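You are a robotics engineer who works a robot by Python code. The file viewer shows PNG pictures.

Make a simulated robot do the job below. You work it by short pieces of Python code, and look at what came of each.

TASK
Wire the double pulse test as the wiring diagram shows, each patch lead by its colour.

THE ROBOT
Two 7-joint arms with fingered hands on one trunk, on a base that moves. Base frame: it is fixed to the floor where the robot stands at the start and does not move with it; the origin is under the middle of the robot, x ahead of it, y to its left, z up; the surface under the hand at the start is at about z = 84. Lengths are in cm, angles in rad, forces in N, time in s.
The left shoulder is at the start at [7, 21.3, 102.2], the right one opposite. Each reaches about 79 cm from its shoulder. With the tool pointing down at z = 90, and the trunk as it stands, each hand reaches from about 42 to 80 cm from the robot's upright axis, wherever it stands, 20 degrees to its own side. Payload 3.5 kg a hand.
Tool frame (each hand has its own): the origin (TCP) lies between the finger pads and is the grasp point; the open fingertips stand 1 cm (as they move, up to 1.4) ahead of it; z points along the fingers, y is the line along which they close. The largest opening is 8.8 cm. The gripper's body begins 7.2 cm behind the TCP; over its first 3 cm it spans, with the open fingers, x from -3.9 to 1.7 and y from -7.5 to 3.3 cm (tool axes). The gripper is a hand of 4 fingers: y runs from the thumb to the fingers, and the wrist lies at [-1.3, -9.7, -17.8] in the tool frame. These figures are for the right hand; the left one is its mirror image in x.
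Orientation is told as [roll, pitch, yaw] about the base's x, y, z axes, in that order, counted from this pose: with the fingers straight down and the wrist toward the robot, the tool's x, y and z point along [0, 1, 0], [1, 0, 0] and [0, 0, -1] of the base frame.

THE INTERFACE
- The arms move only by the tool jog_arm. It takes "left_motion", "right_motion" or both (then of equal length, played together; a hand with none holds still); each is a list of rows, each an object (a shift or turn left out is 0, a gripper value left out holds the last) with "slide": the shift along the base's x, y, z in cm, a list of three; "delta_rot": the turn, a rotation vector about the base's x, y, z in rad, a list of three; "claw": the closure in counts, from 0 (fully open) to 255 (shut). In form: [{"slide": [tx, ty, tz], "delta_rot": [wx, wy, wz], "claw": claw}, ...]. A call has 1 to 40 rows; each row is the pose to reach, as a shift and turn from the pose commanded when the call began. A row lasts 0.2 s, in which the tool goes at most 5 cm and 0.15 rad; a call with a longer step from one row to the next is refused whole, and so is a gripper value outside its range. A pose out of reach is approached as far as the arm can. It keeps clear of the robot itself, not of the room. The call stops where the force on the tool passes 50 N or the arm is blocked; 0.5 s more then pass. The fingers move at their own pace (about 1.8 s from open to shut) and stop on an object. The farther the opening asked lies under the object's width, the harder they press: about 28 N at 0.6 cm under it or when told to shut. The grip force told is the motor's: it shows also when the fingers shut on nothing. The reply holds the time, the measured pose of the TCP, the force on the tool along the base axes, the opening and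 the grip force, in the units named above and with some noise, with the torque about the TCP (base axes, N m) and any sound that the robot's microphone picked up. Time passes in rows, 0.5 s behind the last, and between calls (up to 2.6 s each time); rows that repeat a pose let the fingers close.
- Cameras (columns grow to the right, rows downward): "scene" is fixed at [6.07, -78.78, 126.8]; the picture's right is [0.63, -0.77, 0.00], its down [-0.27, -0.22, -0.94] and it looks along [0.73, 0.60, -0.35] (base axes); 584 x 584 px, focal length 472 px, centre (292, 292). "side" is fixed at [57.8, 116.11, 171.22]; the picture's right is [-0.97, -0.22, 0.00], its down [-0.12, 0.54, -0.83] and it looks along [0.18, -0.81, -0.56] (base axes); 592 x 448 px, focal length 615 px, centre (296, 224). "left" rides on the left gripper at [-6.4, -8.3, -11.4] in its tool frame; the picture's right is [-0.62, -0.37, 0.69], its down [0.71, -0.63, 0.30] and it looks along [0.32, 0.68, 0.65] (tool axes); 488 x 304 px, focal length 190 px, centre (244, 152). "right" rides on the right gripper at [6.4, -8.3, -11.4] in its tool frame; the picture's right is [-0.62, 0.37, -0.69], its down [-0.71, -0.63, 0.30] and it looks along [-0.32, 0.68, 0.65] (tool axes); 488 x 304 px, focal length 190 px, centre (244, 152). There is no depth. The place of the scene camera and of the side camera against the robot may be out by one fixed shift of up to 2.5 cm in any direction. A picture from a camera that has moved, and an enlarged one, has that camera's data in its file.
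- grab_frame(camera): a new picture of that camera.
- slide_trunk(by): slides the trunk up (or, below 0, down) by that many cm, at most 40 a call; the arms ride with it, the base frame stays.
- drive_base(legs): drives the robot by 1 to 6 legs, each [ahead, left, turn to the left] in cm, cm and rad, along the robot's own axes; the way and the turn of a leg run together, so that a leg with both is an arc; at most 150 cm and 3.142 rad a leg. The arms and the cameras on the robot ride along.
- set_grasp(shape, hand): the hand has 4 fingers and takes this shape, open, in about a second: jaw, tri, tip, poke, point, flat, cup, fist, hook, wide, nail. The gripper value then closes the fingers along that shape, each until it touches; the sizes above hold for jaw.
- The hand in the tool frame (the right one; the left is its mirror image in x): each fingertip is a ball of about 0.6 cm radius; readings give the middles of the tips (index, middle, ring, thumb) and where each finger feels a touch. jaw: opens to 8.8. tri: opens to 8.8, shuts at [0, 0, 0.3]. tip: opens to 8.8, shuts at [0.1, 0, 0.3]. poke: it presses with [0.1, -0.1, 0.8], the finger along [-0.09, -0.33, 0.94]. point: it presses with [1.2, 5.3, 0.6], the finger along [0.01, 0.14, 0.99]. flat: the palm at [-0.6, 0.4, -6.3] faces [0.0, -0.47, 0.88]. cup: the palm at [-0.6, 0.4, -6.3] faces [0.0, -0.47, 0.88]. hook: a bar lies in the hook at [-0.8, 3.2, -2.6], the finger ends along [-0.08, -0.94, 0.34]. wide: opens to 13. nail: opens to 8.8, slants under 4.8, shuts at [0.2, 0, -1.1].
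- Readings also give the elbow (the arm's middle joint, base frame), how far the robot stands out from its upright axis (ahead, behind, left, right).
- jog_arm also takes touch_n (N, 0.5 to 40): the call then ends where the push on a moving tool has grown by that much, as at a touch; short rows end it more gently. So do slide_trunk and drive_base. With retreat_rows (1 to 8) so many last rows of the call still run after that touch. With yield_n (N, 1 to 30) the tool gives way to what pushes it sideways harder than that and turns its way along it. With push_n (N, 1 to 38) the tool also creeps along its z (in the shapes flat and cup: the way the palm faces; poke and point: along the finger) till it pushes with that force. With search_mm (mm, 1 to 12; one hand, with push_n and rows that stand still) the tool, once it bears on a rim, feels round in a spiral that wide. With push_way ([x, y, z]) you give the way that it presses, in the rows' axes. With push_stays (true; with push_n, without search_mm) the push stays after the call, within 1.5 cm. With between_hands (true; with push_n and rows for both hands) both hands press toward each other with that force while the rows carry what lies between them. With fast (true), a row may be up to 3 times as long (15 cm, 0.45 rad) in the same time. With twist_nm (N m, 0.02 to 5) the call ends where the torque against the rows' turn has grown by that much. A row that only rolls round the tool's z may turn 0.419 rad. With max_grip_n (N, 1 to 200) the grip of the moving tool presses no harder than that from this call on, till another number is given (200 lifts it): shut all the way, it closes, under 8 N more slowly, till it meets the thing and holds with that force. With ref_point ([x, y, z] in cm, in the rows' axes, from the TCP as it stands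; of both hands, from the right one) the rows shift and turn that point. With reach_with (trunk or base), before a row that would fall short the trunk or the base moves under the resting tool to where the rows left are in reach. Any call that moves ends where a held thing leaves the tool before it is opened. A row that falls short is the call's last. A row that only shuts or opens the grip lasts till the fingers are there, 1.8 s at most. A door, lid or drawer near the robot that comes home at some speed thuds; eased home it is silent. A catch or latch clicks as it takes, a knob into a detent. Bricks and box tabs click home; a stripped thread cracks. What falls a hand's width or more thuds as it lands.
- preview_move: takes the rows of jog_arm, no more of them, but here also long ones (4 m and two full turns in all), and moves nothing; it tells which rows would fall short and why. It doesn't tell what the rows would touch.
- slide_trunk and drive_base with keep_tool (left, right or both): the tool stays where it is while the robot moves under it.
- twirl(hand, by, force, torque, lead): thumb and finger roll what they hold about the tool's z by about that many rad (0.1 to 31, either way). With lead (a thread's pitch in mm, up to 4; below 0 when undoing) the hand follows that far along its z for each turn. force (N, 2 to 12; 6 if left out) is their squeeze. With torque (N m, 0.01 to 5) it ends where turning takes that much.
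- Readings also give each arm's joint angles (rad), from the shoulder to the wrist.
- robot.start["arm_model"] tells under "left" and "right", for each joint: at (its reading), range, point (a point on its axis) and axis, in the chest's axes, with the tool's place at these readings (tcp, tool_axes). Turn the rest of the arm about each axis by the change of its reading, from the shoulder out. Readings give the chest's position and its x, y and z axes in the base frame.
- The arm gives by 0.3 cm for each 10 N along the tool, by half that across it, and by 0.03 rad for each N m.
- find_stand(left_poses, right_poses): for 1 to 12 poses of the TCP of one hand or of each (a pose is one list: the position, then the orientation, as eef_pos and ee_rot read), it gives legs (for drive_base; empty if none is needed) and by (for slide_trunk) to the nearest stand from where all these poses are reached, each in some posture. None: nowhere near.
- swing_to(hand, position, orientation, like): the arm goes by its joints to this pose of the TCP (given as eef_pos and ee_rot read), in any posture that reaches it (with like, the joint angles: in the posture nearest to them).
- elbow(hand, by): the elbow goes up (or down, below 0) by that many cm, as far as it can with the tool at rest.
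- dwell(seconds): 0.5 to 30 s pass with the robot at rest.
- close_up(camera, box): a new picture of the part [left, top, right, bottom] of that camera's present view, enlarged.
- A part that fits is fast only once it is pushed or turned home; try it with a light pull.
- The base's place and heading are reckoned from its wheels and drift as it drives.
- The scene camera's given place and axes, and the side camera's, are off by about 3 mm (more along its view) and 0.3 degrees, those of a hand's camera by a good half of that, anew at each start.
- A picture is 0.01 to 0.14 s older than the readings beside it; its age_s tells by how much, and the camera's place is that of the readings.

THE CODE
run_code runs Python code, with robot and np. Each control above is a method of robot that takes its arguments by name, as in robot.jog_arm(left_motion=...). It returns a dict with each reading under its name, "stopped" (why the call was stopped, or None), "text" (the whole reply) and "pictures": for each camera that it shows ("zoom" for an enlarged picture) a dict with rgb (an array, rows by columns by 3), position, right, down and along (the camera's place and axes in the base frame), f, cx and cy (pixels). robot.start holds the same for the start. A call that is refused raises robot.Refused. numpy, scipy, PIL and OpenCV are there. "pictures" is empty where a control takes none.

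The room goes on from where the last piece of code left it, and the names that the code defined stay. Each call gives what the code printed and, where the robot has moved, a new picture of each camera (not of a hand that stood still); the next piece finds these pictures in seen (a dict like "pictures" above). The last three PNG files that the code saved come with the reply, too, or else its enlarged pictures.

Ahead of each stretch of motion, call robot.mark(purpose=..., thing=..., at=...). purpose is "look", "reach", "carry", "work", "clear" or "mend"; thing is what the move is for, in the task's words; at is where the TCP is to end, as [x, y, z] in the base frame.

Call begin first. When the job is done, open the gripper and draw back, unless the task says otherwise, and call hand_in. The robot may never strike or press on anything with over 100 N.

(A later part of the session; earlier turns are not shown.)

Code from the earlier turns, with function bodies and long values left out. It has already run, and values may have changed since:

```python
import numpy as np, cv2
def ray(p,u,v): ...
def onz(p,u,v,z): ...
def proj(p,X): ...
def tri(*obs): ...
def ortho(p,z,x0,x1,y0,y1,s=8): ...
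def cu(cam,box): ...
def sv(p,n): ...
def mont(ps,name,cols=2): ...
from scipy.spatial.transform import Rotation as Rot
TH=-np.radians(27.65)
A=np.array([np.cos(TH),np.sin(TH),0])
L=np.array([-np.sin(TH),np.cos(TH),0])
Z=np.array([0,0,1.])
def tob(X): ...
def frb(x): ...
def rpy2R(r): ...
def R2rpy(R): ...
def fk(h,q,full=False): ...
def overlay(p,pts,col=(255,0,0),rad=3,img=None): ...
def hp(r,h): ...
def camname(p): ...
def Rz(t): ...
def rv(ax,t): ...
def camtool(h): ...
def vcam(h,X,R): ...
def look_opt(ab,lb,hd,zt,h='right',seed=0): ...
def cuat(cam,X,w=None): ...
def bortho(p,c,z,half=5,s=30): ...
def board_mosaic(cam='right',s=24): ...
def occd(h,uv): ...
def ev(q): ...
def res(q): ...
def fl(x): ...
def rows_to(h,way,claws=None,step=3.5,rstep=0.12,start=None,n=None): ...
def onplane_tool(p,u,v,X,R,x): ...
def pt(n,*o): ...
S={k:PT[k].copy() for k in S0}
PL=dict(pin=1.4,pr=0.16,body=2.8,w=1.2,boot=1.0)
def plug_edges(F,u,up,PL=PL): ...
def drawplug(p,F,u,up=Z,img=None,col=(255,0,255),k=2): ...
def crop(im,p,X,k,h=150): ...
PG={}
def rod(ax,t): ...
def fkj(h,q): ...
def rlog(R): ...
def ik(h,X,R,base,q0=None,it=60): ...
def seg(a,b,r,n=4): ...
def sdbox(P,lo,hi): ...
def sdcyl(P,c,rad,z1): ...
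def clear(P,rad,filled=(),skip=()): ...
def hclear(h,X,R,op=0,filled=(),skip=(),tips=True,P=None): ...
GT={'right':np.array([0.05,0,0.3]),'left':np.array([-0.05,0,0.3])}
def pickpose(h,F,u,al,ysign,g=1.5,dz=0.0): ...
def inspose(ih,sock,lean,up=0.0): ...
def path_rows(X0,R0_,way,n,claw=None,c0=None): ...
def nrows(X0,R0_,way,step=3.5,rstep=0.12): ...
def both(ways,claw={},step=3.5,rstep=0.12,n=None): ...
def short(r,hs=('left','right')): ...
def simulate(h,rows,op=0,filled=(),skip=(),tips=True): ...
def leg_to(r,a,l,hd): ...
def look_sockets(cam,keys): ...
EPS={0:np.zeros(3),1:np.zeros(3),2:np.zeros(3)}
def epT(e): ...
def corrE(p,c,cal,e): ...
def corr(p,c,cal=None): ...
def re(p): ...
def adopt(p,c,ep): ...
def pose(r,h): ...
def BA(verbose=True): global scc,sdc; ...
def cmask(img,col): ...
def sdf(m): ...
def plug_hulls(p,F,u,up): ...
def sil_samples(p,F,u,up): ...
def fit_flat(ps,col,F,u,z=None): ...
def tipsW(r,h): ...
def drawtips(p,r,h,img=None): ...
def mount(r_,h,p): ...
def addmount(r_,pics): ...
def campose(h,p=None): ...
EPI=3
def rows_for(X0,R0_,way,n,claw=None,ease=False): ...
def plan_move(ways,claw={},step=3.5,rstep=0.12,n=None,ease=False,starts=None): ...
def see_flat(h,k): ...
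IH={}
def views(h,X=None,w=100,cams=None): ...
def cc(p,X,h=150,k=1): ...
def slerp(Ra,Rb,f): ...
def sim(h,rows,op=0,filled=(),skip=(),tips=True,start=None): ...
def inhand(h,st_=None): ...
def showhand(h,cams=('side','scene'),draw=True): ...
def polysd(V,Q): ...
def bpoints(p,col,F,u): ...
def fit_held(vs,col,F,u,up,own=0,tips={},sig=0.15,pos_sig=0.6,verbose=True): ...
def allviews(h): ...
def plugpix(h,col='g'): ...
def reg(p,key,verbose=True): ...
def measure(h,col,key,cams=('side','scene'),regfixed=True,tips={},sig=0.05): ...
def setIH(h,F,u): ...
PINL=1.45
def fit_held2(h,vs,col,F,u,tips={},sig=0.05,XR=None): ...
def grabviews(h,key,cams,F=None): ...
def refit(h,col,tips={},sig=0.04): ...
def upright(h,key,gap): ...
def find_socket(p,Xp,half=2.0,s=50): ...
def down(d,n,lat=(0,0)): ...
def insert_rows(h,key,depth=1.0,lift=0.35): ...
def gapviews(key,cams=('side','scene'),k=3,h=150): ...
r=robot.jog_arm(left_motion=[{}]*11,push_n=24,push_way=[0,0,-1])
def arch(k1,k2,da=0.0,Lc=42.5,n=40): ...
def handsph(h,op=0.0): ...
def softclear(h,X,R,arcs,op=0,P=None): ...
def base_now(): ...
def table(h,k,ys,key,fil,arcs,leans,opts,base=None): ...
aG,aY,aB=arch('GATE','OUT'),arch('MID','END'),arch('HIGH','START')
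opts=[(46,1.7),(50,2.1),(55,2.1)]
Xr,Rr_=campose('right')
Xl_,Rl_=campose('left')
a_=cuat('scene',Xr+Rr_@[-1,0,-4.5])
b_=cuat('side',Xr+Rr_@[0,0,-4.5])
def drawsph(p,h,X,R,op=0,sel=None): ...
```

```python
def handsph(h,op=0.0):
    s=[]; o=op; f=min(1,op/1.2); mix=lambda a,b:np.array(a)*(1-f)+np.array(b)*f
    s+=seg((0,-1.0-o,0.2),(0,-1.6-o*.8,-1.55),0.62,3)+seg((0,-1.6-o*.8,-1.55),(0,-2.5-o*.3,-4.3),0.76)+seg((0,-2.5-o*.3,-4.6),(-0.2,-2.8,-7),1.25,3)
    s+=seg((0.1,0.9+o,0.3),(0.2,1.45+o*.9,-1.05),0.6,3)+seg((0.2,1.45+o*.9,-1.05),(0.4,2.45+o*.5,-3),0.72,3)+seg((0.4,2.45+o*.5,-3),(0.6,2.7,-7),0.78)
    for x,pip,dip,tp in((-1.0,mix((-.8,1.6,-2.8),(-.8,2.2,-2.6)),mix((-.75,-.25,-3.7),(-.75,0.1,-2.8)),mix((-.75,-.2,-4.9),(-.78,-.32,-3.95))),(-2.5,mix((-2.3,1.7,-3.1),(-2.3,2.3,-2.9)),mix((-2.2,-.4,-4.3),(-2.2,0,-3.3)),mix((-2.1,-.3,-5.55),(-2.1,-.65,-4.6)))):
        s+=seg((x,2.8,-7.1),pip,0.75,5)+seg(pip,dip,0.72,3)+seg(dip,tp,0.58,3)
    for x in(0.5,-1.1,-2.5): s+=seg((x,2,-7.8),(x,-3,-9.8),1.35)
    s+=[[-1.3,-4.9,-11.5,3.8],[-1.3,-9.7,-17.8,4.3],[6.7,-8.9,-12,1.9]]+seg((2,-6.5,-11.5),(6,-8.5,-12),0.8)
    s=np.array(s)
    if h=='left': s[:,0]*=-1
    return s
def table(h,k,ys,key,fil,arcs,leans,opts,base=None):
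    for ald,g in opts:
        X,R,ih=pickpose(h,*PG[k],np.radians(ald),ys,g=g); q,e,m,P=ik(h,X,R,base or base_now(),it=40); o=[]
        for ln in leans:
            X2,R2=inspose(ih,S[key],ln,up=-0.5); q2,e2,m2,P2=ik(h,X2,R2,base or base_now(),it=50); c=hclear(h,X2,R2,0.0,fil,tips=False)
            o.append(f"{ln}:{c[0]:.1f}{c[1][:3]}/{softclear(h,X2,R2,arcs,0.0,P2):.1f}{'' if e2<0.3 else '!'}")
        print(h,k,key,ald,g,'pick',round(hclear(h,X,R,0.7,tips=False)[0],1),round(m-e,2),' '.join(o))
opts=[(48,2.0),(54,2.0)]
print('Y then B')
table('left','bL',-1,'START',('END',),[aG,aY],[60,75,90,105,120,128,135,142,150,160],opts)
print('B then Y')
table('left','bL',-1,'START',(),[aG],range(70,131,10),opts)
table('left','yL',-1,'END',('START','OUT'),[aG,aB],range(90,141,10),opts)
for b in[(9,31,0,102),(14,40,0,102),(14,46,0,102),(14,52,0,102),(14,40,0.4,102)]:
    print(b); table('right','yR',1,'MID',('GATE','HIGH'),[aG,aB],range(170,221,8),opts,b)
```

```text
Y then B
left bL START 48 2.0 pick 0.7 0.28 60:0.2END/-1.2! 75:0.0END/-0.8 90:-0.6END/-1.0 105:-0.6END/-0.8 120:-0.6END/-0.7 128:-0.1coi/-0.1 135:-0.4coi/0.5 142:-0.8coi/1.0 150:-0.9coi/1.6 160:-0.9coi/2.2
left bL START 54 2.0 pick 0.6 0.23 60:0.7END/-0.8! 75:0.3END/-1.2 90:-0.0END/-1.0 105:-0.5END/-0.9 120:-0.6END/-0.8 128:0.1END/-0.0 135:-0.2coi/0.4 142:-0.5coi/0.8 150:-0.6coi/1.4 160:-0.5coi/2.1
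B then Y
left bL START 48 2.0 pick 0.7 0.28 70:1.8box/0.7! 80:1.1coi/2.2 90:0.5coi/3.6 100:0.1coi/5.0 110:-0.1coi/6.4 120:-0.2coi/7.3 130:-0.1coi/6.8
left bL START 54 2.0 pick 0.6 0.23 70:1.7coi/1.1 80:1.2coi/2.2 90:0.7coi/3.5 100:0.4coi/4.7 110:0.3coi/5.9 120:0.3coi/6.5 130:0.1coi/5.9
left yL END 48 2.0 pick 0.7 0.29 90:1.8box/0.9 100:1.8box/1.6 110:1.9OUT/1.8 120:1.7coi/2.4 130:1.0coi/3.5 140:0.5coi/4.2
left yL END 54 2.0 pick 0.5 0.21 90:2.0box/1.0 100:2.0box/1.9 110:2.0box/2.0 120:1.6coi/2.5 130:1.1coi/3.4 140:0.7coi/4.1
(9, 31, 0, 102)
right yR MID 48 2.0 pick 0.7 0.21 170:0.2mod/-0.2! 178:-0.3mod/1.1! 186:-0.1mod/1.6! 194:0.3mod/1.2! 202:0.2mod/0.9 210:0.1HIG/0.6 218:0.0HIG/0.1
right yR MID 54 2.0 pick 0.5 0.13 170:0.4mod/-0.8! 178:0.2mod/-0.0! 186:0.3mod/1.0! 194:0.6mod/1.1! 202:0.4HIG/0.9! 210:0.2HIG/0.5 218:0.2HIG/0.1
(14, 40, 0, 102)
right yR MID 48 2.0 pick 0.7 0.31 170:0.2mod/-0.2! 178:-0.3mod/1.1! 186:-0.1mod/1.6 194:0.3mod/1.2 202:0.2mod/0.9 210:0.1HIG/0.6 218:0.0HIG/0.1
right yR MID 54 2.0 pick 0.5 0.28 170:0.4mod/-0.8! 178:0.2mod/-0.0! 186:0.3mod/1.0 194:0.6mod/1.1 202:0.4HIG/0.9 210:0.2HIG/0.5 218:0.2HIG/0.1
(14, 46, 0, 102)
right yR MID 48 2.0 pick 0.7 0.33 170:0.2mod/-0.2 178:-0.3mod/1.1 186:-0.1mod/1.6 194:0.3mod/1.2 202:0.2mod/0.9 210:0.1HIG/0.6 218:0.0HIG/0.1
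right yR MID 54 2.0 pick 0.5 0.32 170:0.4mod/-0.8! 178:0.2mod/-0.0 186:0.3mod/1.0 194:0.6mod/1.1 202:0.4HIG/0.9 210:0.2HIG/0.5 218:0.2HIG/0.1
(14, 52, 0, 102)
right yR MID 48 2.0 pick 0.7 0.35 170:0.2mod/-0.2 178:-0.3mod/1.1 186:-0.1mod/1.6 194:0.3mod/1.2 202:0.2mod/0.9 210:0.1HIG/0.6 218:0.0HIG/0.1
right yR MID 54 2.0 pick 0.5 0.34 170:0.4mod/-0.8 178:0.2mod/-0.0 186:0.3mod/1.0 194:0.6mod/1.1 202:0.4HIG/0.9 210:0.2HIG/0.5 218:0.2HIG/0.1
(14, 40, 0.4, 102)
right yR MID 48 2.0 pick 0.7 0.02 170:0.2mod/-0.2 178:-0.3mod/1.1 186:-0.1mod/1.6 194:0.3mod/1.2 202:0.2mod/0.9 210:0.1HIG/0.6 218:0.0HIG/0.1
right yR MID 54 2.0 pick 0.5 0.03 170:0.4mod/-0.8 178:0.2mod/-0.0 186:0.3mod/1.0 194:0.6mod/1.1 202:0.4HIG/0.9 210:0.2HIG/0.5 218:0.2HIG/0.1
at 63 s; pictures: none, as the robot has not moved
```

```python
def release(hs,thing,claw=178,back=4.5,unload=0.7,dirs={}):
    global r
    mv={}; Re=Rz(EPS[EPI][2])
    for h in hs:
        X,R=campose(h); d=dirs.get(h,-R[:,2]+Z*0.25); d=Re.T@d/np.linalg.norm(d); fz=r[h+'_wrist_force'][2]; up=Z*(unload if fz>10 else max(0,fz)*0.03)
        mv[h+'_motion']=[{'slide':fl(up)},{'slide':fl(up),'claw':claw}]+[{'slide':fl(up+d*back*f),'claw':claw} for f in(0.2,0.55,1)]; Xe=X+up+d*back
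    robot.mark(purpose='clear',thing=thing,at=fl(Xe)); r=robot.jog_arm(**mv); short(r,hs)
def simall(h,rows,op=0,filled=(),arcs=(),tips=True):
    X0,R0_=campose(h); Re=Rz(EPS[EPI][2]); o=[]
    for w in rows:
        X,R=X0+Re@w['slide'],Rot.from_rotvec(Re@w['delta_rot']).as_matrix()@R0_
        o.append(hclear(h,X,R,op,filled,tips=tips)+(softclear(h,X,R,arcs,op),))
    return (round(min(o)[0],1),min(o)[1],round(min(x[2] for x in o),1))
release(['left','right'],'green patch lead')
mont(gapviews('GATE')+gapviews('OUT'),'m1.png',4)
PK={'left':('bL',-1,49,2.0),'right':('bR',1,46,2.0)}
ways={}
for h,(k,ys,ald,g) in PK.items():
    X,R,_=pickpose(h,*PG[k],np.radians(ald),ys,g=g); X0,R0_=campose(h)
    ways[h]=[(X0*0.68+X*0.32+Z*6.5,slerp(R0_,R,0.25)),(X+Z*9+A*3,slerp(R0_,R,0.85)),(X+Z*5,R)]
mv=plan_move(ways,{'left':178,'right':178},step=3.0,rstep=0.115)
print(len(mv['left_motion']),[simall(h,mv[h+'_motion'],0.8,('GATE','OUT'),[aG]) for h in ways]); print(robot.preview_move(**mv)['text'].split('\n')[0])
```

```text
t 65.3 stopped: None
  left [78.07 64.27 92.66] F [-0.17 -0.54  1.  ] w 2.45 grip 0.0 q [ 2.16  0.81  0.73  1.21  0.4  -0.26 -0.15] tips [0.05, 1.9, 0.25] [0.04, -1.98, 0.36]
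  right [78.25 31.82 92.46] F [ 0.58 -0.03  0.7 ] w 2.34 grip 0.0 q [ 2.13  0.13  0.72  1.27  0.29 -0.01  0.47] tips [0.03, 1.91, 0.27] [-0.05, -2.02, 0.31]
  > left joints allow a turn about the tool's z of: [1.222, -0.873]
  > right joints allow a turn about the tool's z of: [0.873, -1.396]
m1.png cell 300 300
15 [(1.8, 'OUT', 2.2), (2.2, 'mod', 4.0)]
every row is in reach
at 65 s; pictures: scene, right, left, side, m1.png
```

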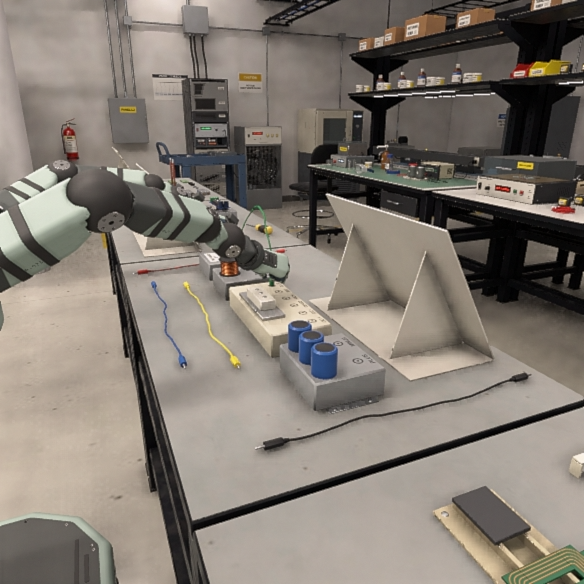

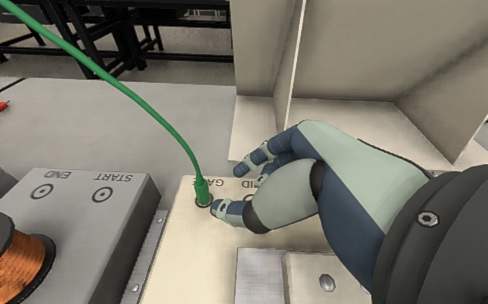

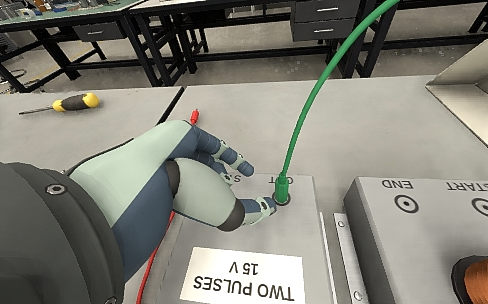

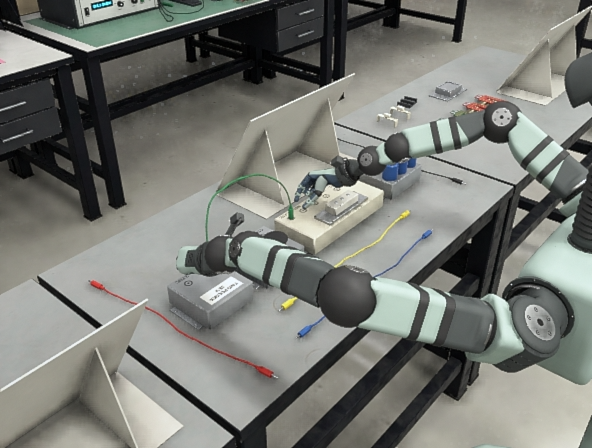

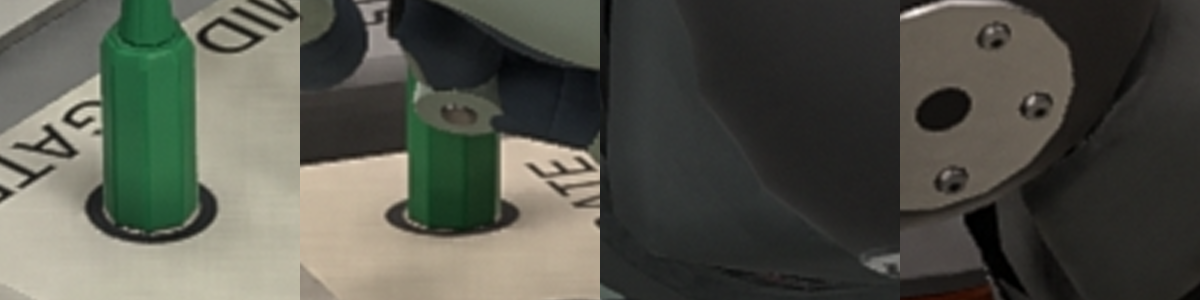

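```python
robot.mark(purpose='reach',thing='blue patch lead',at=fl(ways['right'][-1][0]-Z*5))
r=robot.jog_arm(**mv); short(r)
def aim_pick(PK):
    ways={}; ims=[]
    for h,(k,ys,ald,g) in PK.items():
        F,u,im=see_flat(h,k); ims.append(im); X,R,IH[h]=pickpose(h,F,u,np.radians(ald),ys,g=g,dz=0.04)
        X=X+R[:,1]*0.03; X0,R0_=campose(h); print(h,tob(X0),'->',tob(X),np.degrees(rlog(R@R0_.T))); ways[h]=[(X+Z*2.2,R),(X,R)]
    return ways,ims
ways,ims=aim_pick(PK); mont(ims,'m1.png',2); mont(gapviews('OUT'),'m2.png',2)
```

```text
t 69.4 stopped: None
  left [54.42 58.72 89.83] F [-1.13  0.43 -0.5 ] w 2.65 grip 0.0 q [ 2.55  0.04  0.55  2.27  1.23  0.19 -0.06] tips [0.05, 1.9, 0.25] [-0.06, -1.97, 0.24]
  right [53.03 14.03 89.98] F [ 0.36 -0.04 -0.5 ] w 2.54 grip 0.0 q [ 2.61 -0.26  0.74  2.12  1.19 -0.15  0.08] tips [0.03, 1.91, 0.27] [-0.05, -2.02, 0.31]
  > left joints allow a turn about the tool's z of: [2.618, -0.524]
  > right joints allow a turn about the tool's z of: [0.0, -2.269]
bL seen [53.9  60.91 84.66] [0.07 1.   0.  ] fit 2.34 was [54.08 61.14 84.65]
left [54.02 58.7  89.82] -> [53.78 58.72 84.94] [ 0.07  0.19 -3.3 ]
bR seen [52.67 12.44 84.66] [-0.02 -1.    0.  ] fit 2.43 was [52.99 12.   84.65]
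right [53.   14.17 89.91] -> [52.74 14.62 84.95] [-0.23 -0.29 -0.15]
m1.png cell 488 304
m2.png cell 300 300
at 69 s; pictures: scene, right, left, side, m1.png, m2.png
```

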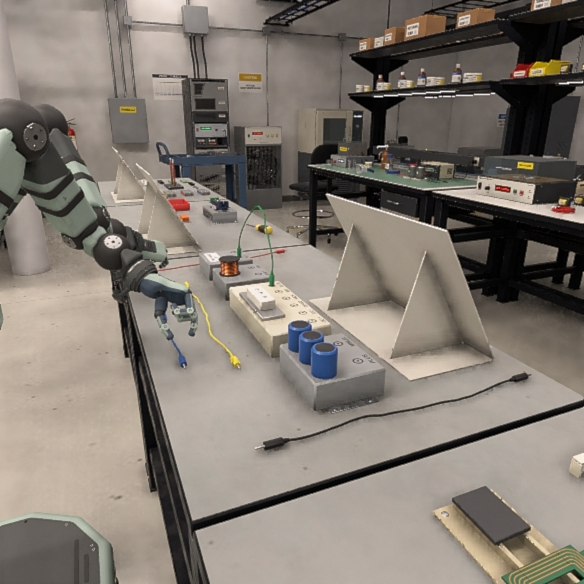

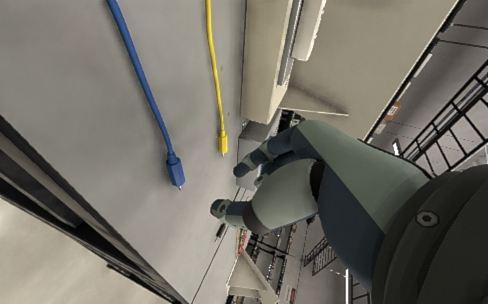

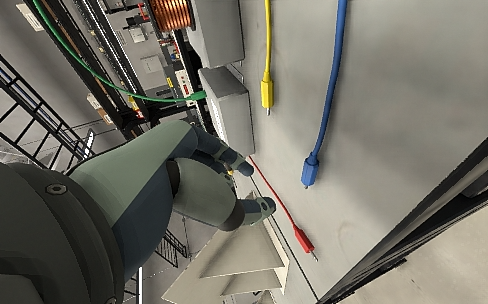

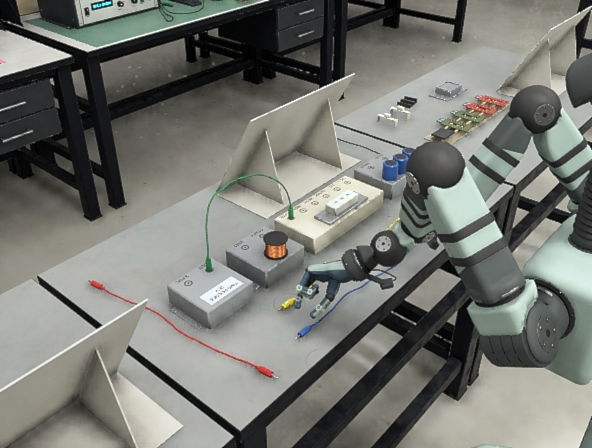

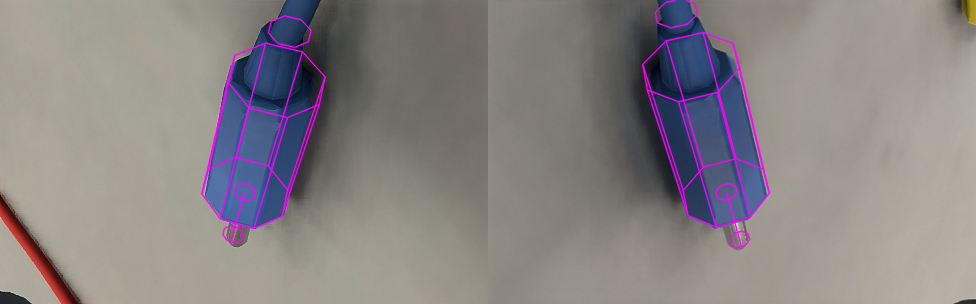

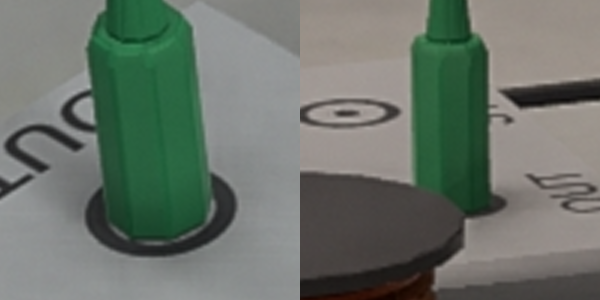

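```python
cmask0=cmask
def cmask(img,col):
    if col!='b': return cmask0(img,col)
    g=cv2.GaussianBlur(img,(0,0),0.8).astype(float); Rr,Gg,Bb=g[...,0],g[...,1],g[...,2]
    m=((Bb-Rr)>np.maximum(24,0.0))&(((Bb-Rr)>46)|((Bb-Rr)/np.maximum(Bb,1)>0.47))&(Bb>Gg+10)
    m=cv2.morphologyEx(m.astype(np.uint8),cv2.MORPH_CLOSE,np.ones((5,5),np.uint8))
    cs,_=cv2.findContours(m,cv2.RETR_EXTERNAL,cv2.CHAIN_APPROX_NONE); o=np.zeros_like(m); cv2.drawContours(o,[c for c in cs if cv2.contourArea(c)>40],-1,1,-1); return o
ways,ims=aim_pick(PK)
p=cuat('right',campose('right')[0]-Z*2,160)
mont(ims+[p['rgb'],np.dstack([cmask(p['rgb'],'b')*255]*3)],'m1.png',2)
```

```text
bL seen [53.9  60.93 84.66] [0.07 1.   0.  ] fit 2.03 was [54.08 61.14 84.65]
left [54.02 58.7  89.82] -> [53.78 58.74 84.94] [ 0.07  0.19 -3.32]
bR seen [52.71 12.4  84.66] [ 0.01 -1.    0.  ] fit 1.69 was [52.99 12.   84.65]
right [53.   14.17 89.91] -> [52.71 14.58 84.95] [-0.22 -0.3   1.45]
m1.png cell 488 304
at 69 s; pictures: m1.png
```

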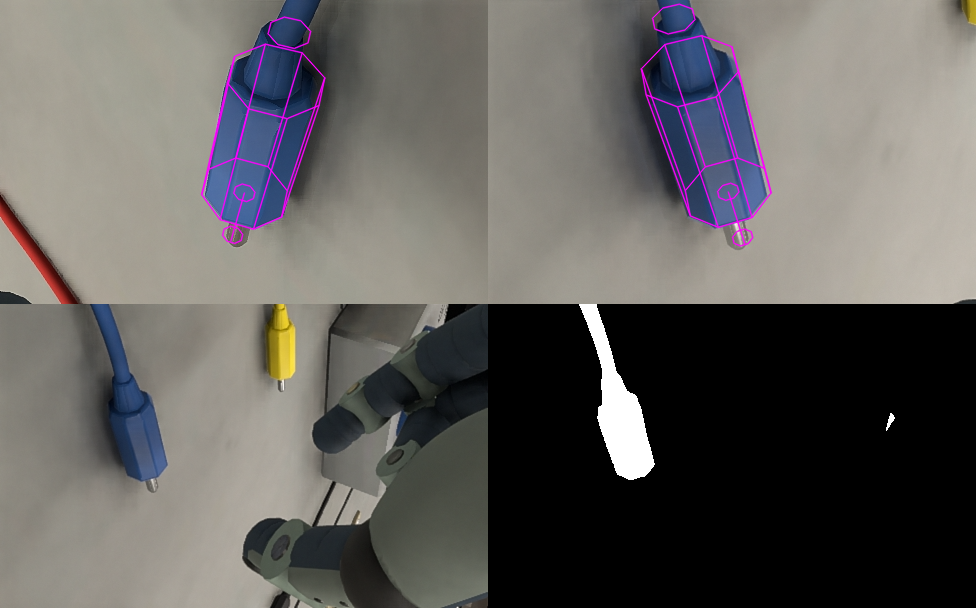

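```python
def see_flat(h,k,sh=0.17,wu=0.6):
    p=cuat(h,PG[k][0]-PG[k][1]*1.0); F,u,e=fit_flat([p],k[0],*PG[k]); d=F-p['position']; d/=np.linalg.norm(d); W=np.array([1/sh,1/sh,1/0.15])
    P=PG[k][0].copy(); P[2]=F[2]; t=((P-F)*W)@(d*W)/((d*W)@(d*W)); F2=F+d*t
    u2=u*(1-wu)+PG[k][1]*wu; u2/=np.linalg.norm(u2); F2=F2-u*1.4+u2*1.4
    print(k,'seen',tob(F),'->',tob(F2),tob(u2),'fit',round(e,2),'was',tob(PG[k][0])); return F2,u2,drawplug(p,F2,u2,k=1)
def grab(ways,thing,claws={}):
    global r
    w={h:[ways[h][0],(ways[h][1][0]+Z*0.1,ways[h][1][1])] for h in ways}
    mv=plan_move(w,claws,step=0.9,ease=1)
    robot.mark(purpose='reach',thing=thing,at=fl(list(ways.values())[-1][-1][0]))
    r=robot.jog_arm(**mv); short(r,list(ways))
    if r['stopped'] is None and all(abs(r[h+'_wrist_force'][2])<8 for h in ways):
        r=robot.jog_arm(push_n=2,push_way=[0,0,-1],**{h+'_motion':[{},{},{'claw':255},{'claw':255}] for h in ways}); short(r,list(ways))
ways,ims=aim_pick(PK)
grab(ways,'blue patch lead')
ims=[]
for h in('left','right'):
    X=campose(h)[0]; print(tob(X)); vs=views(h,X,100,['side' if h=='left' else 'scene']); ims+=[cc(vs[0],X),cc(vs[1],X,k=2)]
mont(ims,'m1.png',4)
```

```text
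bL seen [53.9  60.94 84.66] -> [53.95 61.12 84.57] [0.03 1.   0.  ] fit 2.05 was [54.08 61.14 84.65]
left [54.02 58.7  89.82] -> [53.92 58.93 84.84] [ 0.06  0.19 -1.22]
bR seen [52.68 12.41 84.66] -> [52.85 12.08 84.47] [-0.02 -1.    0.  ] fit 1.97 was [52.99 12.   84.65]
right [53.   14.17 89.91] -> [52.92 14.26 84.75] [-0.23 -0.29 -0.09]
t 71.7 stopped: None
  left [54.34 59.08 85.14] F [-0.12 -0.85 -0.3 ] w 2.65 grip 0.1 q [ 2.43 -0.05  0.45  2.28  1.17  0.29  0.06] tips [0.05, 1.9, 0.25] [-0.06, -1.97, 0.24]
  right [53.16 14.07 85.02] F [-0.59  0.26 -0.3 ] w 2.55 grip 0.0 q [ 2.4  -0.27  0.75  2.1   1.3  -0.04  0.19] tips [0.03, 1.91, 0.27] [-0.05, -2.02, 0.31]
  > left joints allow a turn about the tool's z of: [2.618, -0.349]
  > right joints allow a turn about the tool's z of: [0.0, -2.443]
t 74.0 stopped: None
  left [54.32 59.   84.89] F [1.57 1.95 2.6 ] w 0.57 grip 28.3 q [ 2.42 -0.06  0.45  2.28  1.17  0.3   0.07] tips [-0.12, 0.84, 0.28] [0.35, -0.91, 0.05]
  right [53.21 14.15 84.86] F [ 0.95 -0.52  3.1 ] w 0.47 grip 27.9 q [ 2.4  -0.28  0.75  2.1   1.3  -0.04  0.2 ] tips [0.22, 1.05, 0.35] [-0.08, -0.7, 0.19]
  > left_mean force: [0.24, 0.09, 0.72]
  > left_touch: [[-0.14, 0.57, 0.28], -, -, [0.23, -0.57, 0.25]]
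  > right_mean force: [0.22, -0.59, 1.68]
  > right_touch: [[0.09, 0.91, 0.42], -, -, [-0.07, -0.39, 0.19]]
  > left joints allow a turn about the tool's z of: [2.618, -0.349]
  > right joints allow a turn about the tool's z of: [0.0, -2.443]
[53.76 59.05 84.94]
[52.95 14.36 84.8 ]
m1.png cell 300 300
at 74 s; pictures: scene, right, left, side, m1.png
```

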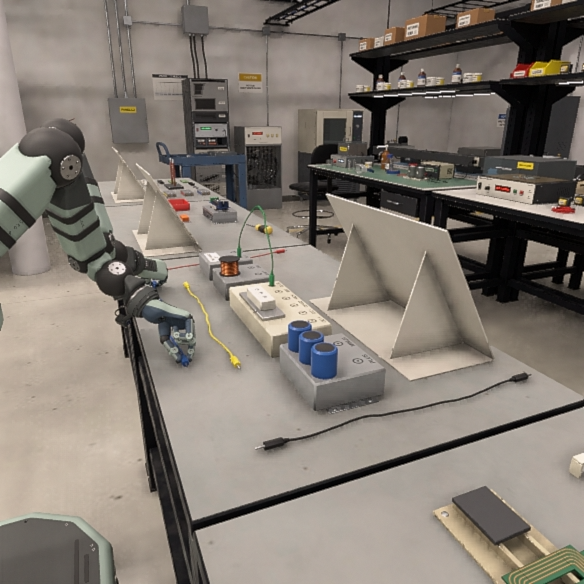

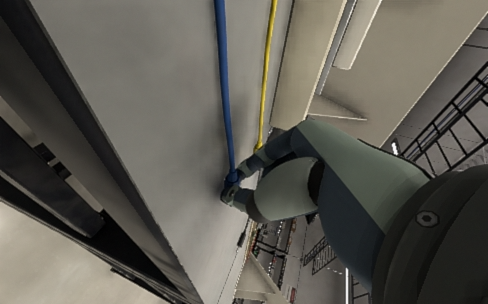

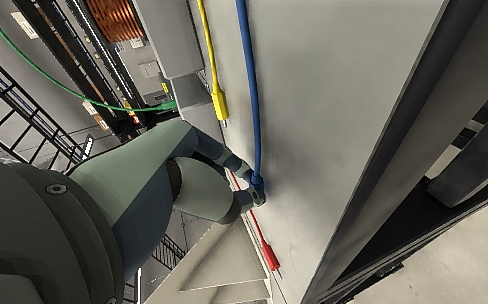

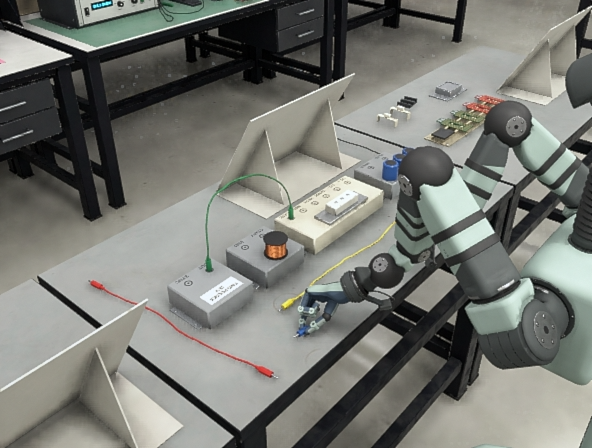

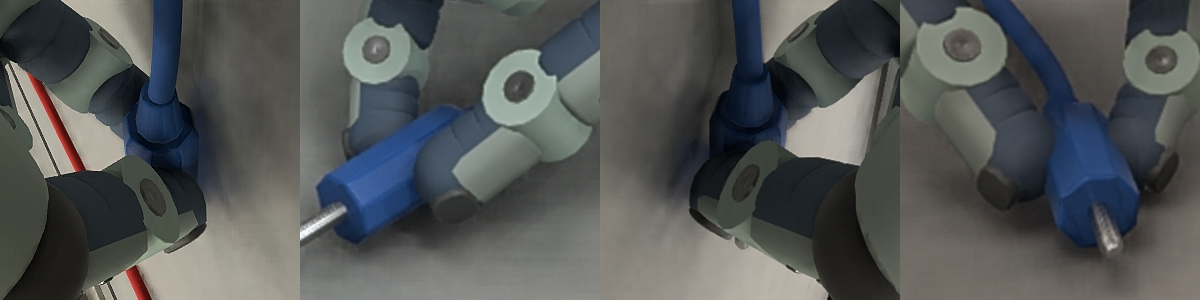

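```python
def simcarry(h,rows,filled=(),arcs=(),verbose=False):
    X0,R0_=campose(h); Re=Rz(EPS[EPI][2]); o=[]; Ft,ut=IH[h]
    for w in rows:
        X,R=X0+Re@w['slide'],Rot.from_rotvec(Re@w['delta_rot']).as_matrix()@R0_
        pl=np.array([X+R@(Ft+ut*t) for t in(1.3,0.7,-0.3,-1.4,-2.5)]); c=clear(pl,np.array([.2,.2,.7,.7,.7]),filled)
        o.append((hclear(h,X,R,0,filled),c,softclear(h,X,R,arcs,0)))
    if verbose: print(' '.join(f"{a[0]:.1f}{a[1][:2]}/{b[0]:.1f}{b[1][:2]}/{c:.1f}" for a,b,c in o))
    return o
def carry_ways(h,key,lean,sg,vias,gap=1.3,lift=3):
    X0,R0_=campose(h); X1,R1=inspose(IH[h],S[key],lean,up=PINL+gap); Xa=X1+frb(vias[0])
    return [(X0+Z*lift+L*sg*0.8,R0_),(X0*0.6+Xa*0.4+Z*5-A*1.0,slerp(R0_,R1,0.45))]+[(X1+frb(v),R1) for v in vias]+[(X1,R1)]
tgt={'left':('START',82),'right':('HIGH',260)}
ways={'left':carry_ways('left','START',82,-1,[(-9,-1,3.5),(-3,-0.7,1.8)]),'right':carry_ways('right','HIGH',260,1,[(-9,0,3.8),(-3,0,2.2)])}
mv=plan_move(ways,step=2.6,rstep=0.10,ease=1)
for h in ways: simcarry(h,mv[h+'_motion'],('GATE','OUT'),[aG],True)
print(len(mv['left_motion']),robot.preview_move(**mv)['text'].split('\n')[0])
a_=corr(cu('side',[170,130,340,260]),'side'); b_=corr(cu('scene',[210,180,330,300]),'scene')
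mont([overlay(a_,frb(aG),rad=2),overlay(b_,frb(aG),rad=2)],'m1.png')
```

```text
2.8ta/2.7ta/22.7 3.9ta/3.7ta/21.8 5.0ta/4.6ta/20.8 6.1ta/5.5ta/19.7 7.2ta/6.2ta/18.6 8.3ta/7.0ta/17.4 9.2co/7.9ta/16.3 8.4co/8.3ta/15.0 7.2co/8.0bo/13.6 5.9co/6.6co/12.1 4.7co/5.0co/10.8 3.8co/3.6co/9.5 3.3co/2.6co/8.3 3.3co/1.8co/7.2 3.6co/1.7co/6.0 3.6co/1.6co/4.8 2.8co/1.1co/3.3 2.3co/1.4co/2.7 2.2co/2.2co/2.3 2.4co/2.0bo/1.2 2.7co/1.3bo/0.6
2.7ta/2.6ta/26.1 3.8ta/3.6ta/25.5 4.9ta/4.5ta/24.9 6.1ta/5.4ta/24.3 7.2ta/6.2ta/23.9 8.4ta/7.0ta/23.6 9.5ta/7.9ta/23.3 9.7mo/8.3ta/22.3 8.5mo/8.5ta/21.0 7.3mo/7.4bo/19.7 6.3mo/6.3mo/18.5 5.5mo/5.2mo/17.0 5.0mo/3.9mo/15.5 4.8mo/2.9mo/14.1 4.9mo/2.3mo/12.9 4.9mo/1.9mo/11.5 4.2mo/1.3mo/10.2 3.7mo/1.3mo/9.3 3.3mo/2.6mo/8.9 3.4mo/2.1bo/8.7 3.7mo/1.3bo/8.5
21 every row is in reach
m1.png cell 592 584
at 74 s; pictures: scene, side, m1.png
```

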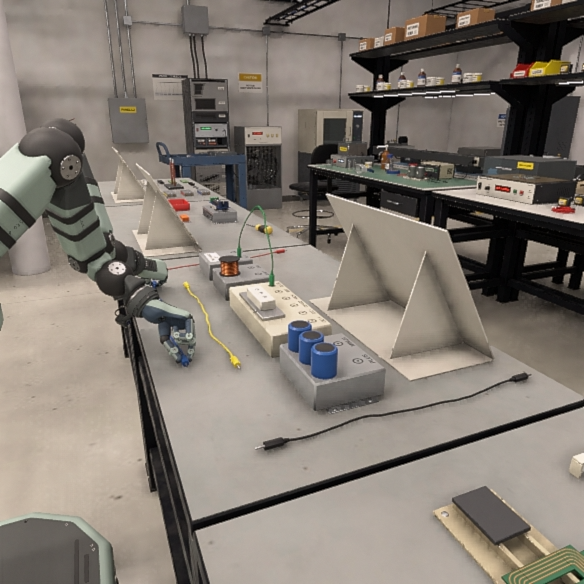

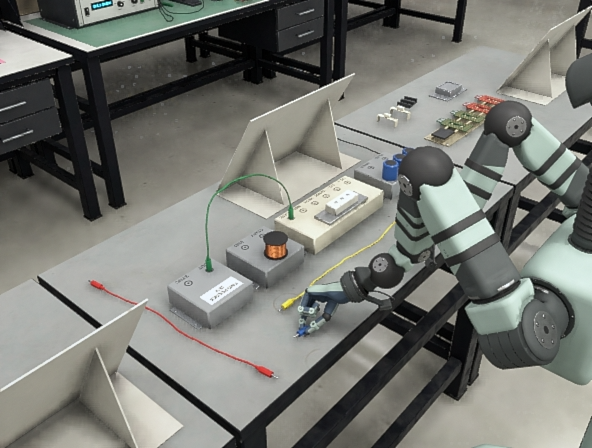

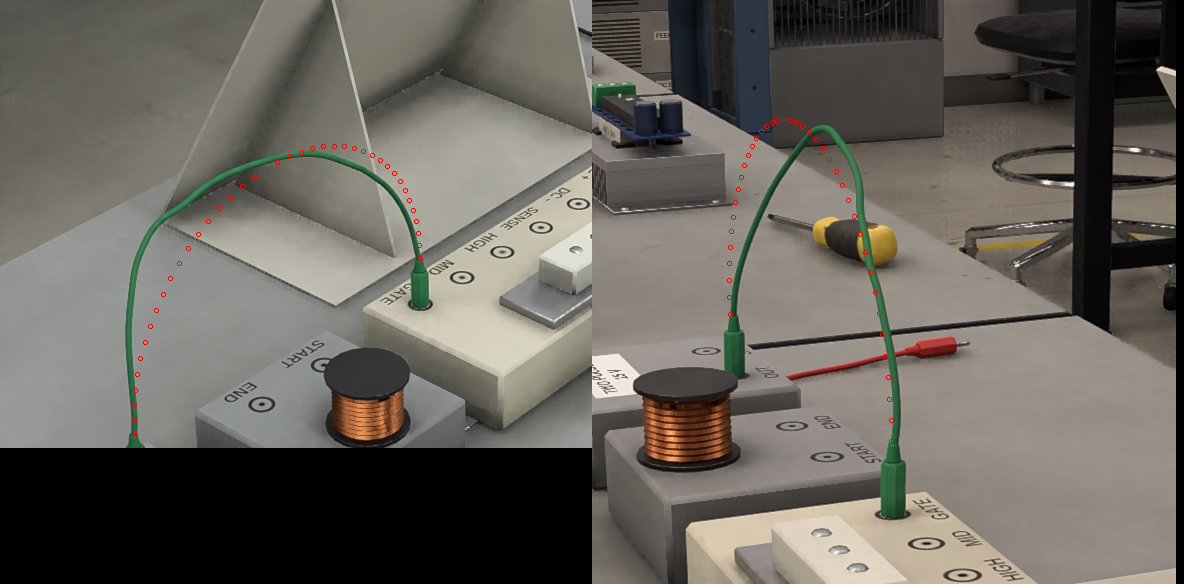

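```python
aG=arch('GATE','OUT',da=2.0)
robot.mark(purpose='carry',thing='blue patch lead',at=fl(ways['right'][-1][0]))
r=robot.jog_arm(**mv); short(r)
```

```text
t 76.2 stopped: stopped in row 9 (left hand): the held thing left the tool; the commanded pose is now the measured one
  left [59.43 53.59 94.41] F [ 0.68 -0.43 -1.  ] w 0.01 grip 7.5 q [ 2.74  0.46  0.53  2.02  0.81 -0.1  -0.4 ] tips [-0.22, 0.07, 0.23] [-1.03, 0.23, 0.07]
  right [58.24 18.36 94.44] F [-0.13  0.04  0.  ] w 0.69 grip 12.5 q [ 2.62  0.23  0.83  2.    1.   -0.11  0.05] tips [0.7, 0.81, 0.45] [0.34, -0.99, 0.21]
  > right_touch: [[0.63, 0.59, 0.23], -, -, [0.37, -0.57, 0.36]]
  > left joints allow a turn about the tool's z of: [3.84, -1.571]
  > right joints allow a turn about the tool's z of: [1.047, -3.84]
  > stopped in row 9 (left hand): the held thing left the tool; the commanded pose is now the measured one
at 76 s; pictures: scene, right, left, side
```

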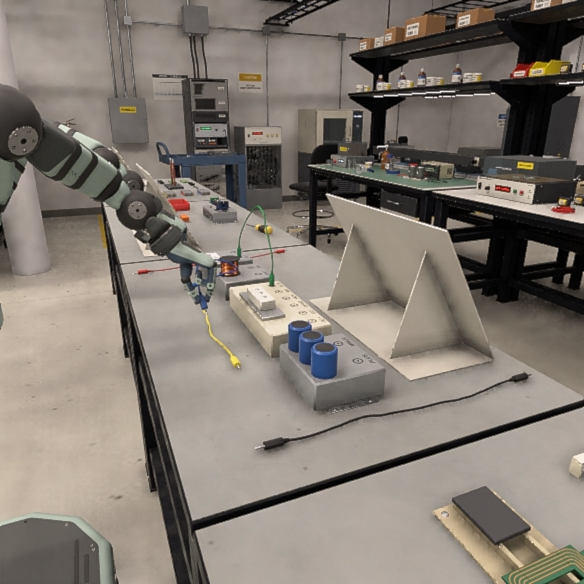

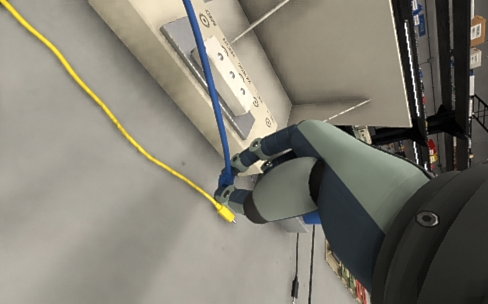

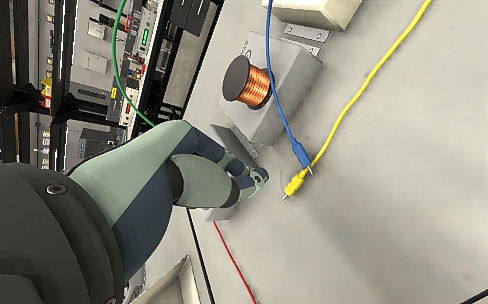

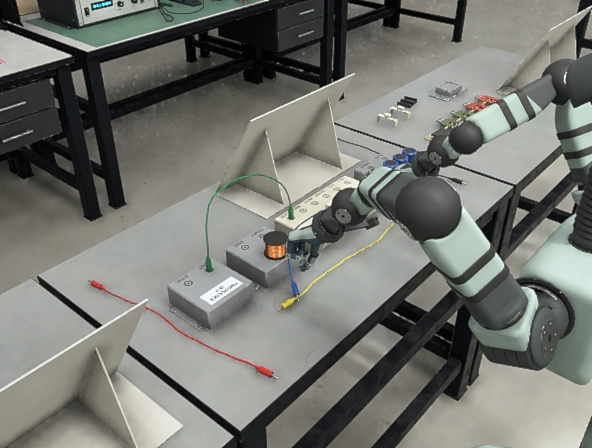

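```python
CAMS={'left':('side','scene'),'right':('side','scene')}
def survey(col,hs=('left','right'),name='m1.png'):
    raw=[];ims=[]
    for h in hs:
        grabviews(h,tgt[h][0],CAMS[h]); a,b=refit(h,col if isinstance(col,str) else col[h]); raw+=a; ims+=b
    mont(raw+ims,name,len(raw))
survey('b')
```

```text
left START match 0 cam shift [0. 0.]
left tip-socket [-19.81  10.93   3.21] tilt [ 2.66 45.47] off [0. 0. 0. 0. 0. 0.] in hand [ 1.07 -0.    1.58] [ 0.66 -0.    0.75]
  right HIGH match 0 cam shift [0. 0.]
right tip-socket [-21.38  -9.55   2.95] tilt [-16.38 -41.41] off [-0.01 -0.01 -0.    0.    0.02 -0.  ] in hand [-1.03 -0.33  1.66] [-0.65 -0.25  0.72]
m1.png cell 300 300
at 77 s; pictures: m1.png
```

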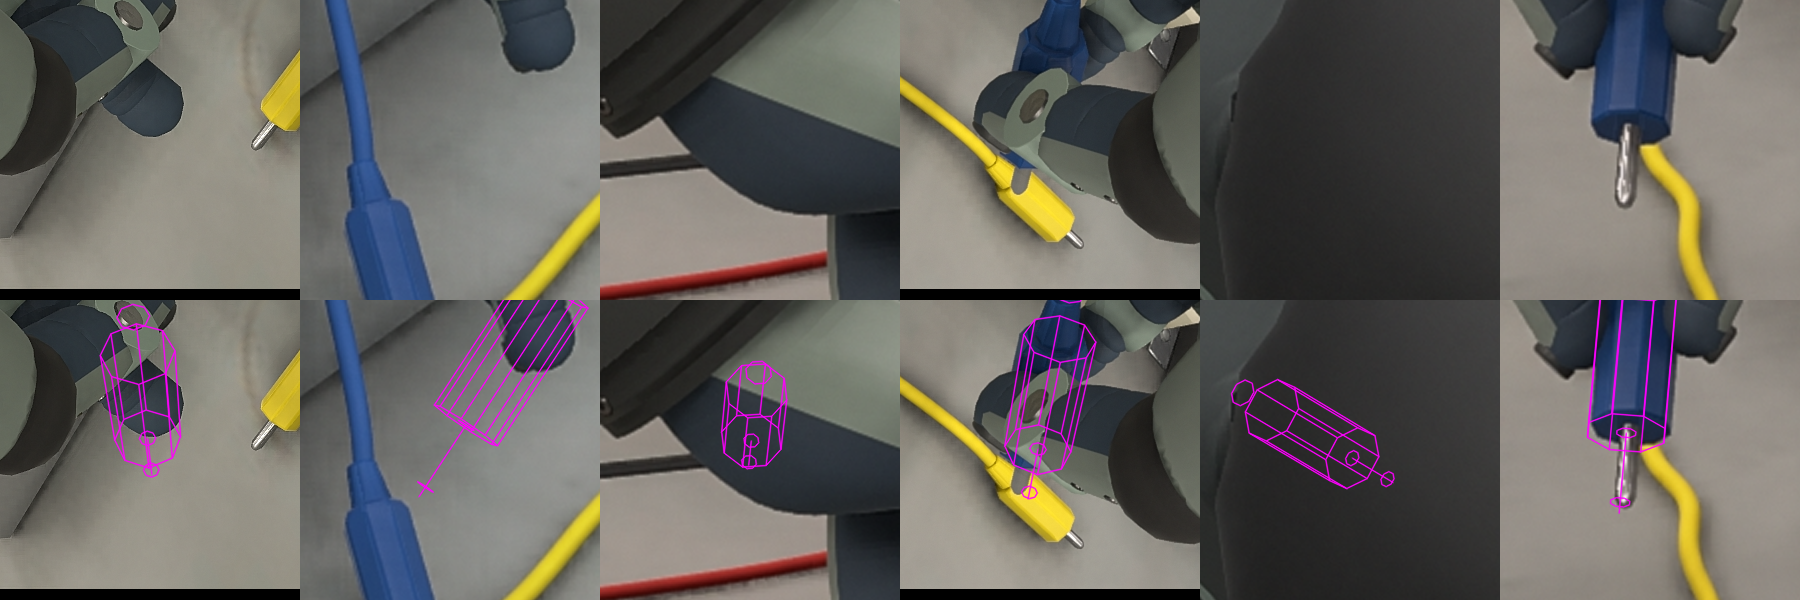

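```python
pl=corr(seen['left'],'left'); ps=corr(seen['side'],'side')
Xb,e=tri((pl,301,155),(ps,295,288)); print(tob(Xb),e)
vb=[cuat('left',Xb),cuat('side',Xb),cuat('scene',Xb)]
mont([vb[0],vb[1]],'m1.png'); mont([cu('side',[250,190,450,340]),cu('scene',[150,220,290,360])],'m2.png')
```

```text
[63.02 51.97 86.14] [0.13, 0.13]
m1.png cell 592 448
m2.png cell 592 584
at 77 s; pictures: m1.png, m2.png
```

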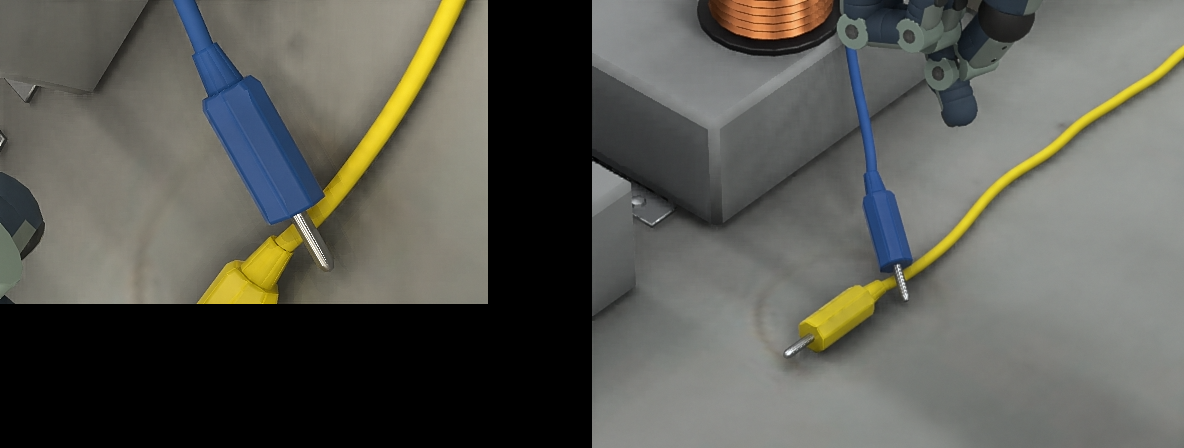

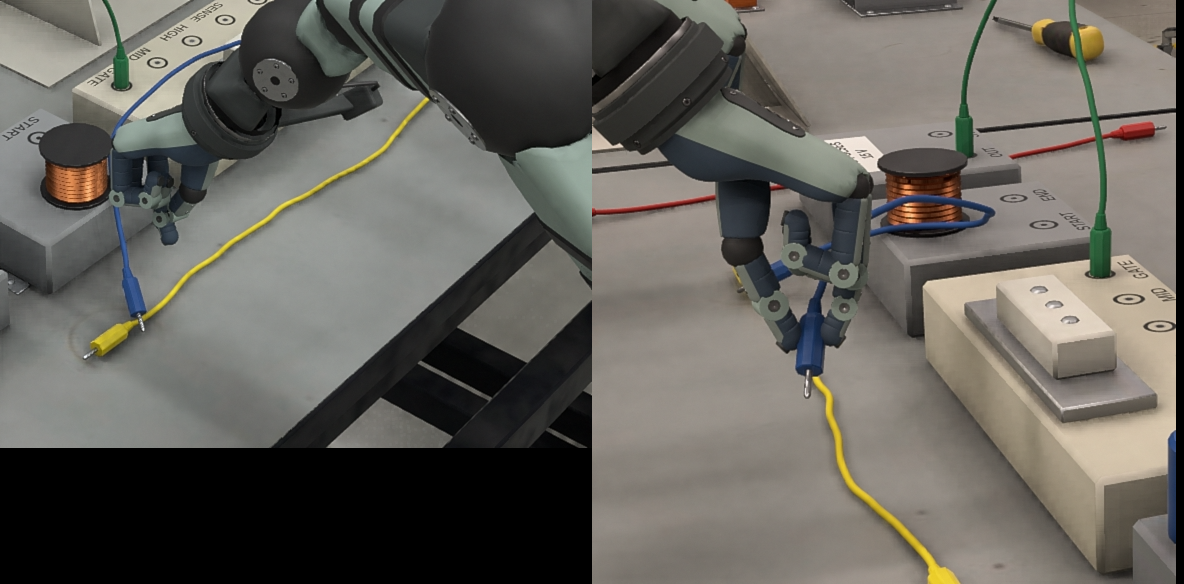

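```python
T,e1=tri((vb[0],329,269),(vb[1],314,301)); Bo,e2=tri((vb[0],205,50),(vb[1],280,173)); u=(T-Bo); print(tob(T),tob(Bo),e1,e2,np.linalg.norm(u)); u/=np.linalg.norm(u); print(tob(u))
Fb=T-u*PINL; ub=u
ims=[]
for rl in(0,15,30):
    up=rv(ub,np.radians(rl))@Z; ims.append(crop(drawplug(vb[0],Fb,ub,up,k=1),vb[0],Fb-ub*1.2,1,150))
mont(ims+[cc(vb[0],Fb-ub*1.2)],'m1.png',4)
def pickpose3(h,F,u,al,ysign,g=1.7,roll=0.0):
    """as pickpose, for a plug that slants: the hand's z stands at (90deg - al) to the pin"""
    y=ysign*np.cross(Z,u); y/=np.linalg.norm(y); y=rv(u,roll)@y; w=np.cross(u,y); w*=-np.sign(w[2])
    z=u*np.sin(al)+w*np.cos(al); R=np.stack([np.cross(y,z),y,z],1); X=F-u*g-R@GT[h]
    return X,R,(R.T@(F-X),R.T@u)
for rl in(-30,-15,0,15,30,45):
    X,R,ih=pickpose3('left',Fb,ub,np.radians(49),-1,1.7,np.radians(rl)); q,e,m,P=ik('left',X,R,base_now(),r['left_joint angles']); print(rl,tob(X),tob(R[:,2]),q,round(e,1),round(m,2),hclear('left',X,R,0.8,P=P))
```

```text
[61.12 53.16 84.32] [64.77 50.77 86.78] [0.03, 0.03] [0.05, 0.05] 5.012477828003931
[-0.73  0.48 -0.49]
m1.png cell 300 300
-30 [63.41 51.52 86.14] [-0.14  0.48 -0.87] [ 1.92 -0.4   0.01  0.99  1.47 -0.76  0.5 ] 5.9 0.0 (0.09218202848425117, 'box')
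-15 [63.43 51.57 86.16] [-0.2   0.33 -0.92] [ 2.12 -0.4   0.17  1.2   1.27 -0.72  0.52] 0.7 0.0 (0.8990024962366238, 'table')
0 [63.46 51.63 86.17] [-0.28  0.18 -0.94] [ 2.21 -0.25  0.29  1.28  1.15 -0.69  0.38] 0.0 0.15 (1.2001732862689152, 'table')
15 [63.5  51.68 86.16] [-0.38  0.05 -0.92] [ 2.27 -0.15  0.26  1.31  0.93 -0.78  0.28] 0.0 0.25 (0.8179942206205993, 'table')
30 [63.54 51.72 86.14] [-0.5  -0.07 -0.87] [ 2.28 -0.1   0.12  1.3   0.58 -0.94  0.25] 0.0 0.3 (0.033844790194174856, 'box')
45 [63.58 51.75 86.11] [-0.61 -0.15 -0.77] [ 2.22 -0.01  0.1   1.17  0.42 -1.11  0.12] 0.0 0.39 (-1.0182436816663187, 'box')
at 77 s; pictures: m1.png
```

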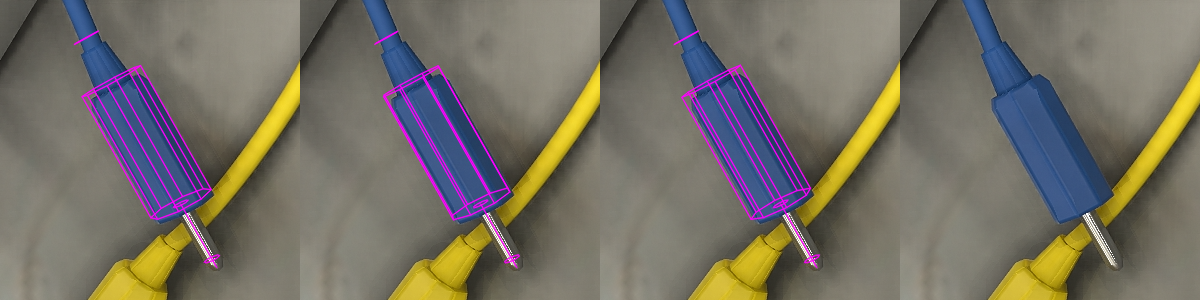

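```python
PINL=1.38; PL['pin']=1.38
Fb=T-ub*1.35
X,R,ih=pickpose3('left',Fb,ub,np.radians(49),-1,1.7,np.radians(13))
ways={'left':[(X-R[:,2]*4.0,R)]}
mv=plan_move(ways,{'left':165},step=2.0,rstep=0.11,ease=1); n=len(mv['left_motion']); print(n,simall('left',mv['left_motion'],1.0))
robot.mark(purpose='mend',thing='blue patch lead',at=fl(X))
r=robot.jog_arm(left_motion=mv['left_motion'],right_motion=[{'claw':255}]*n,max_grip_n=7); short(r)
```

```text
9 (1.7, 'box', 99)
t 79.7 stopped: None
  left [65.35 51.46 89.88] F [0.04 0.36 0.6 ] w 3.17 grip 0.0 q [ 2.21 -0.15  0.36  1.07  1.24 -0.79 -0.  ] tips [-0.06, 2.19, 0.28] [-0.07, -2.16, 0.14]
  right [58.52 18.16 94.34] F [-0.26 -0.59 -0.5 ] w 0.62 grip 3.2 q [ 2.63  0.23  0.83  2.    1.   -0.11  0.05] tips [0.06, 1.0, 0.35] [0.01, -1.03, 0.31]
  > right_touch: [[0.08, 0.7, 0.4], -, -, [-0.03, -0.65, 0.24]]
  > left joints allow a turn about the tool's z of: [2.094, -0.175]
  > right joints allow a turn about the tool's z of: [1.047, -3.84]
at 80 s; pictures: scene, left, side
```

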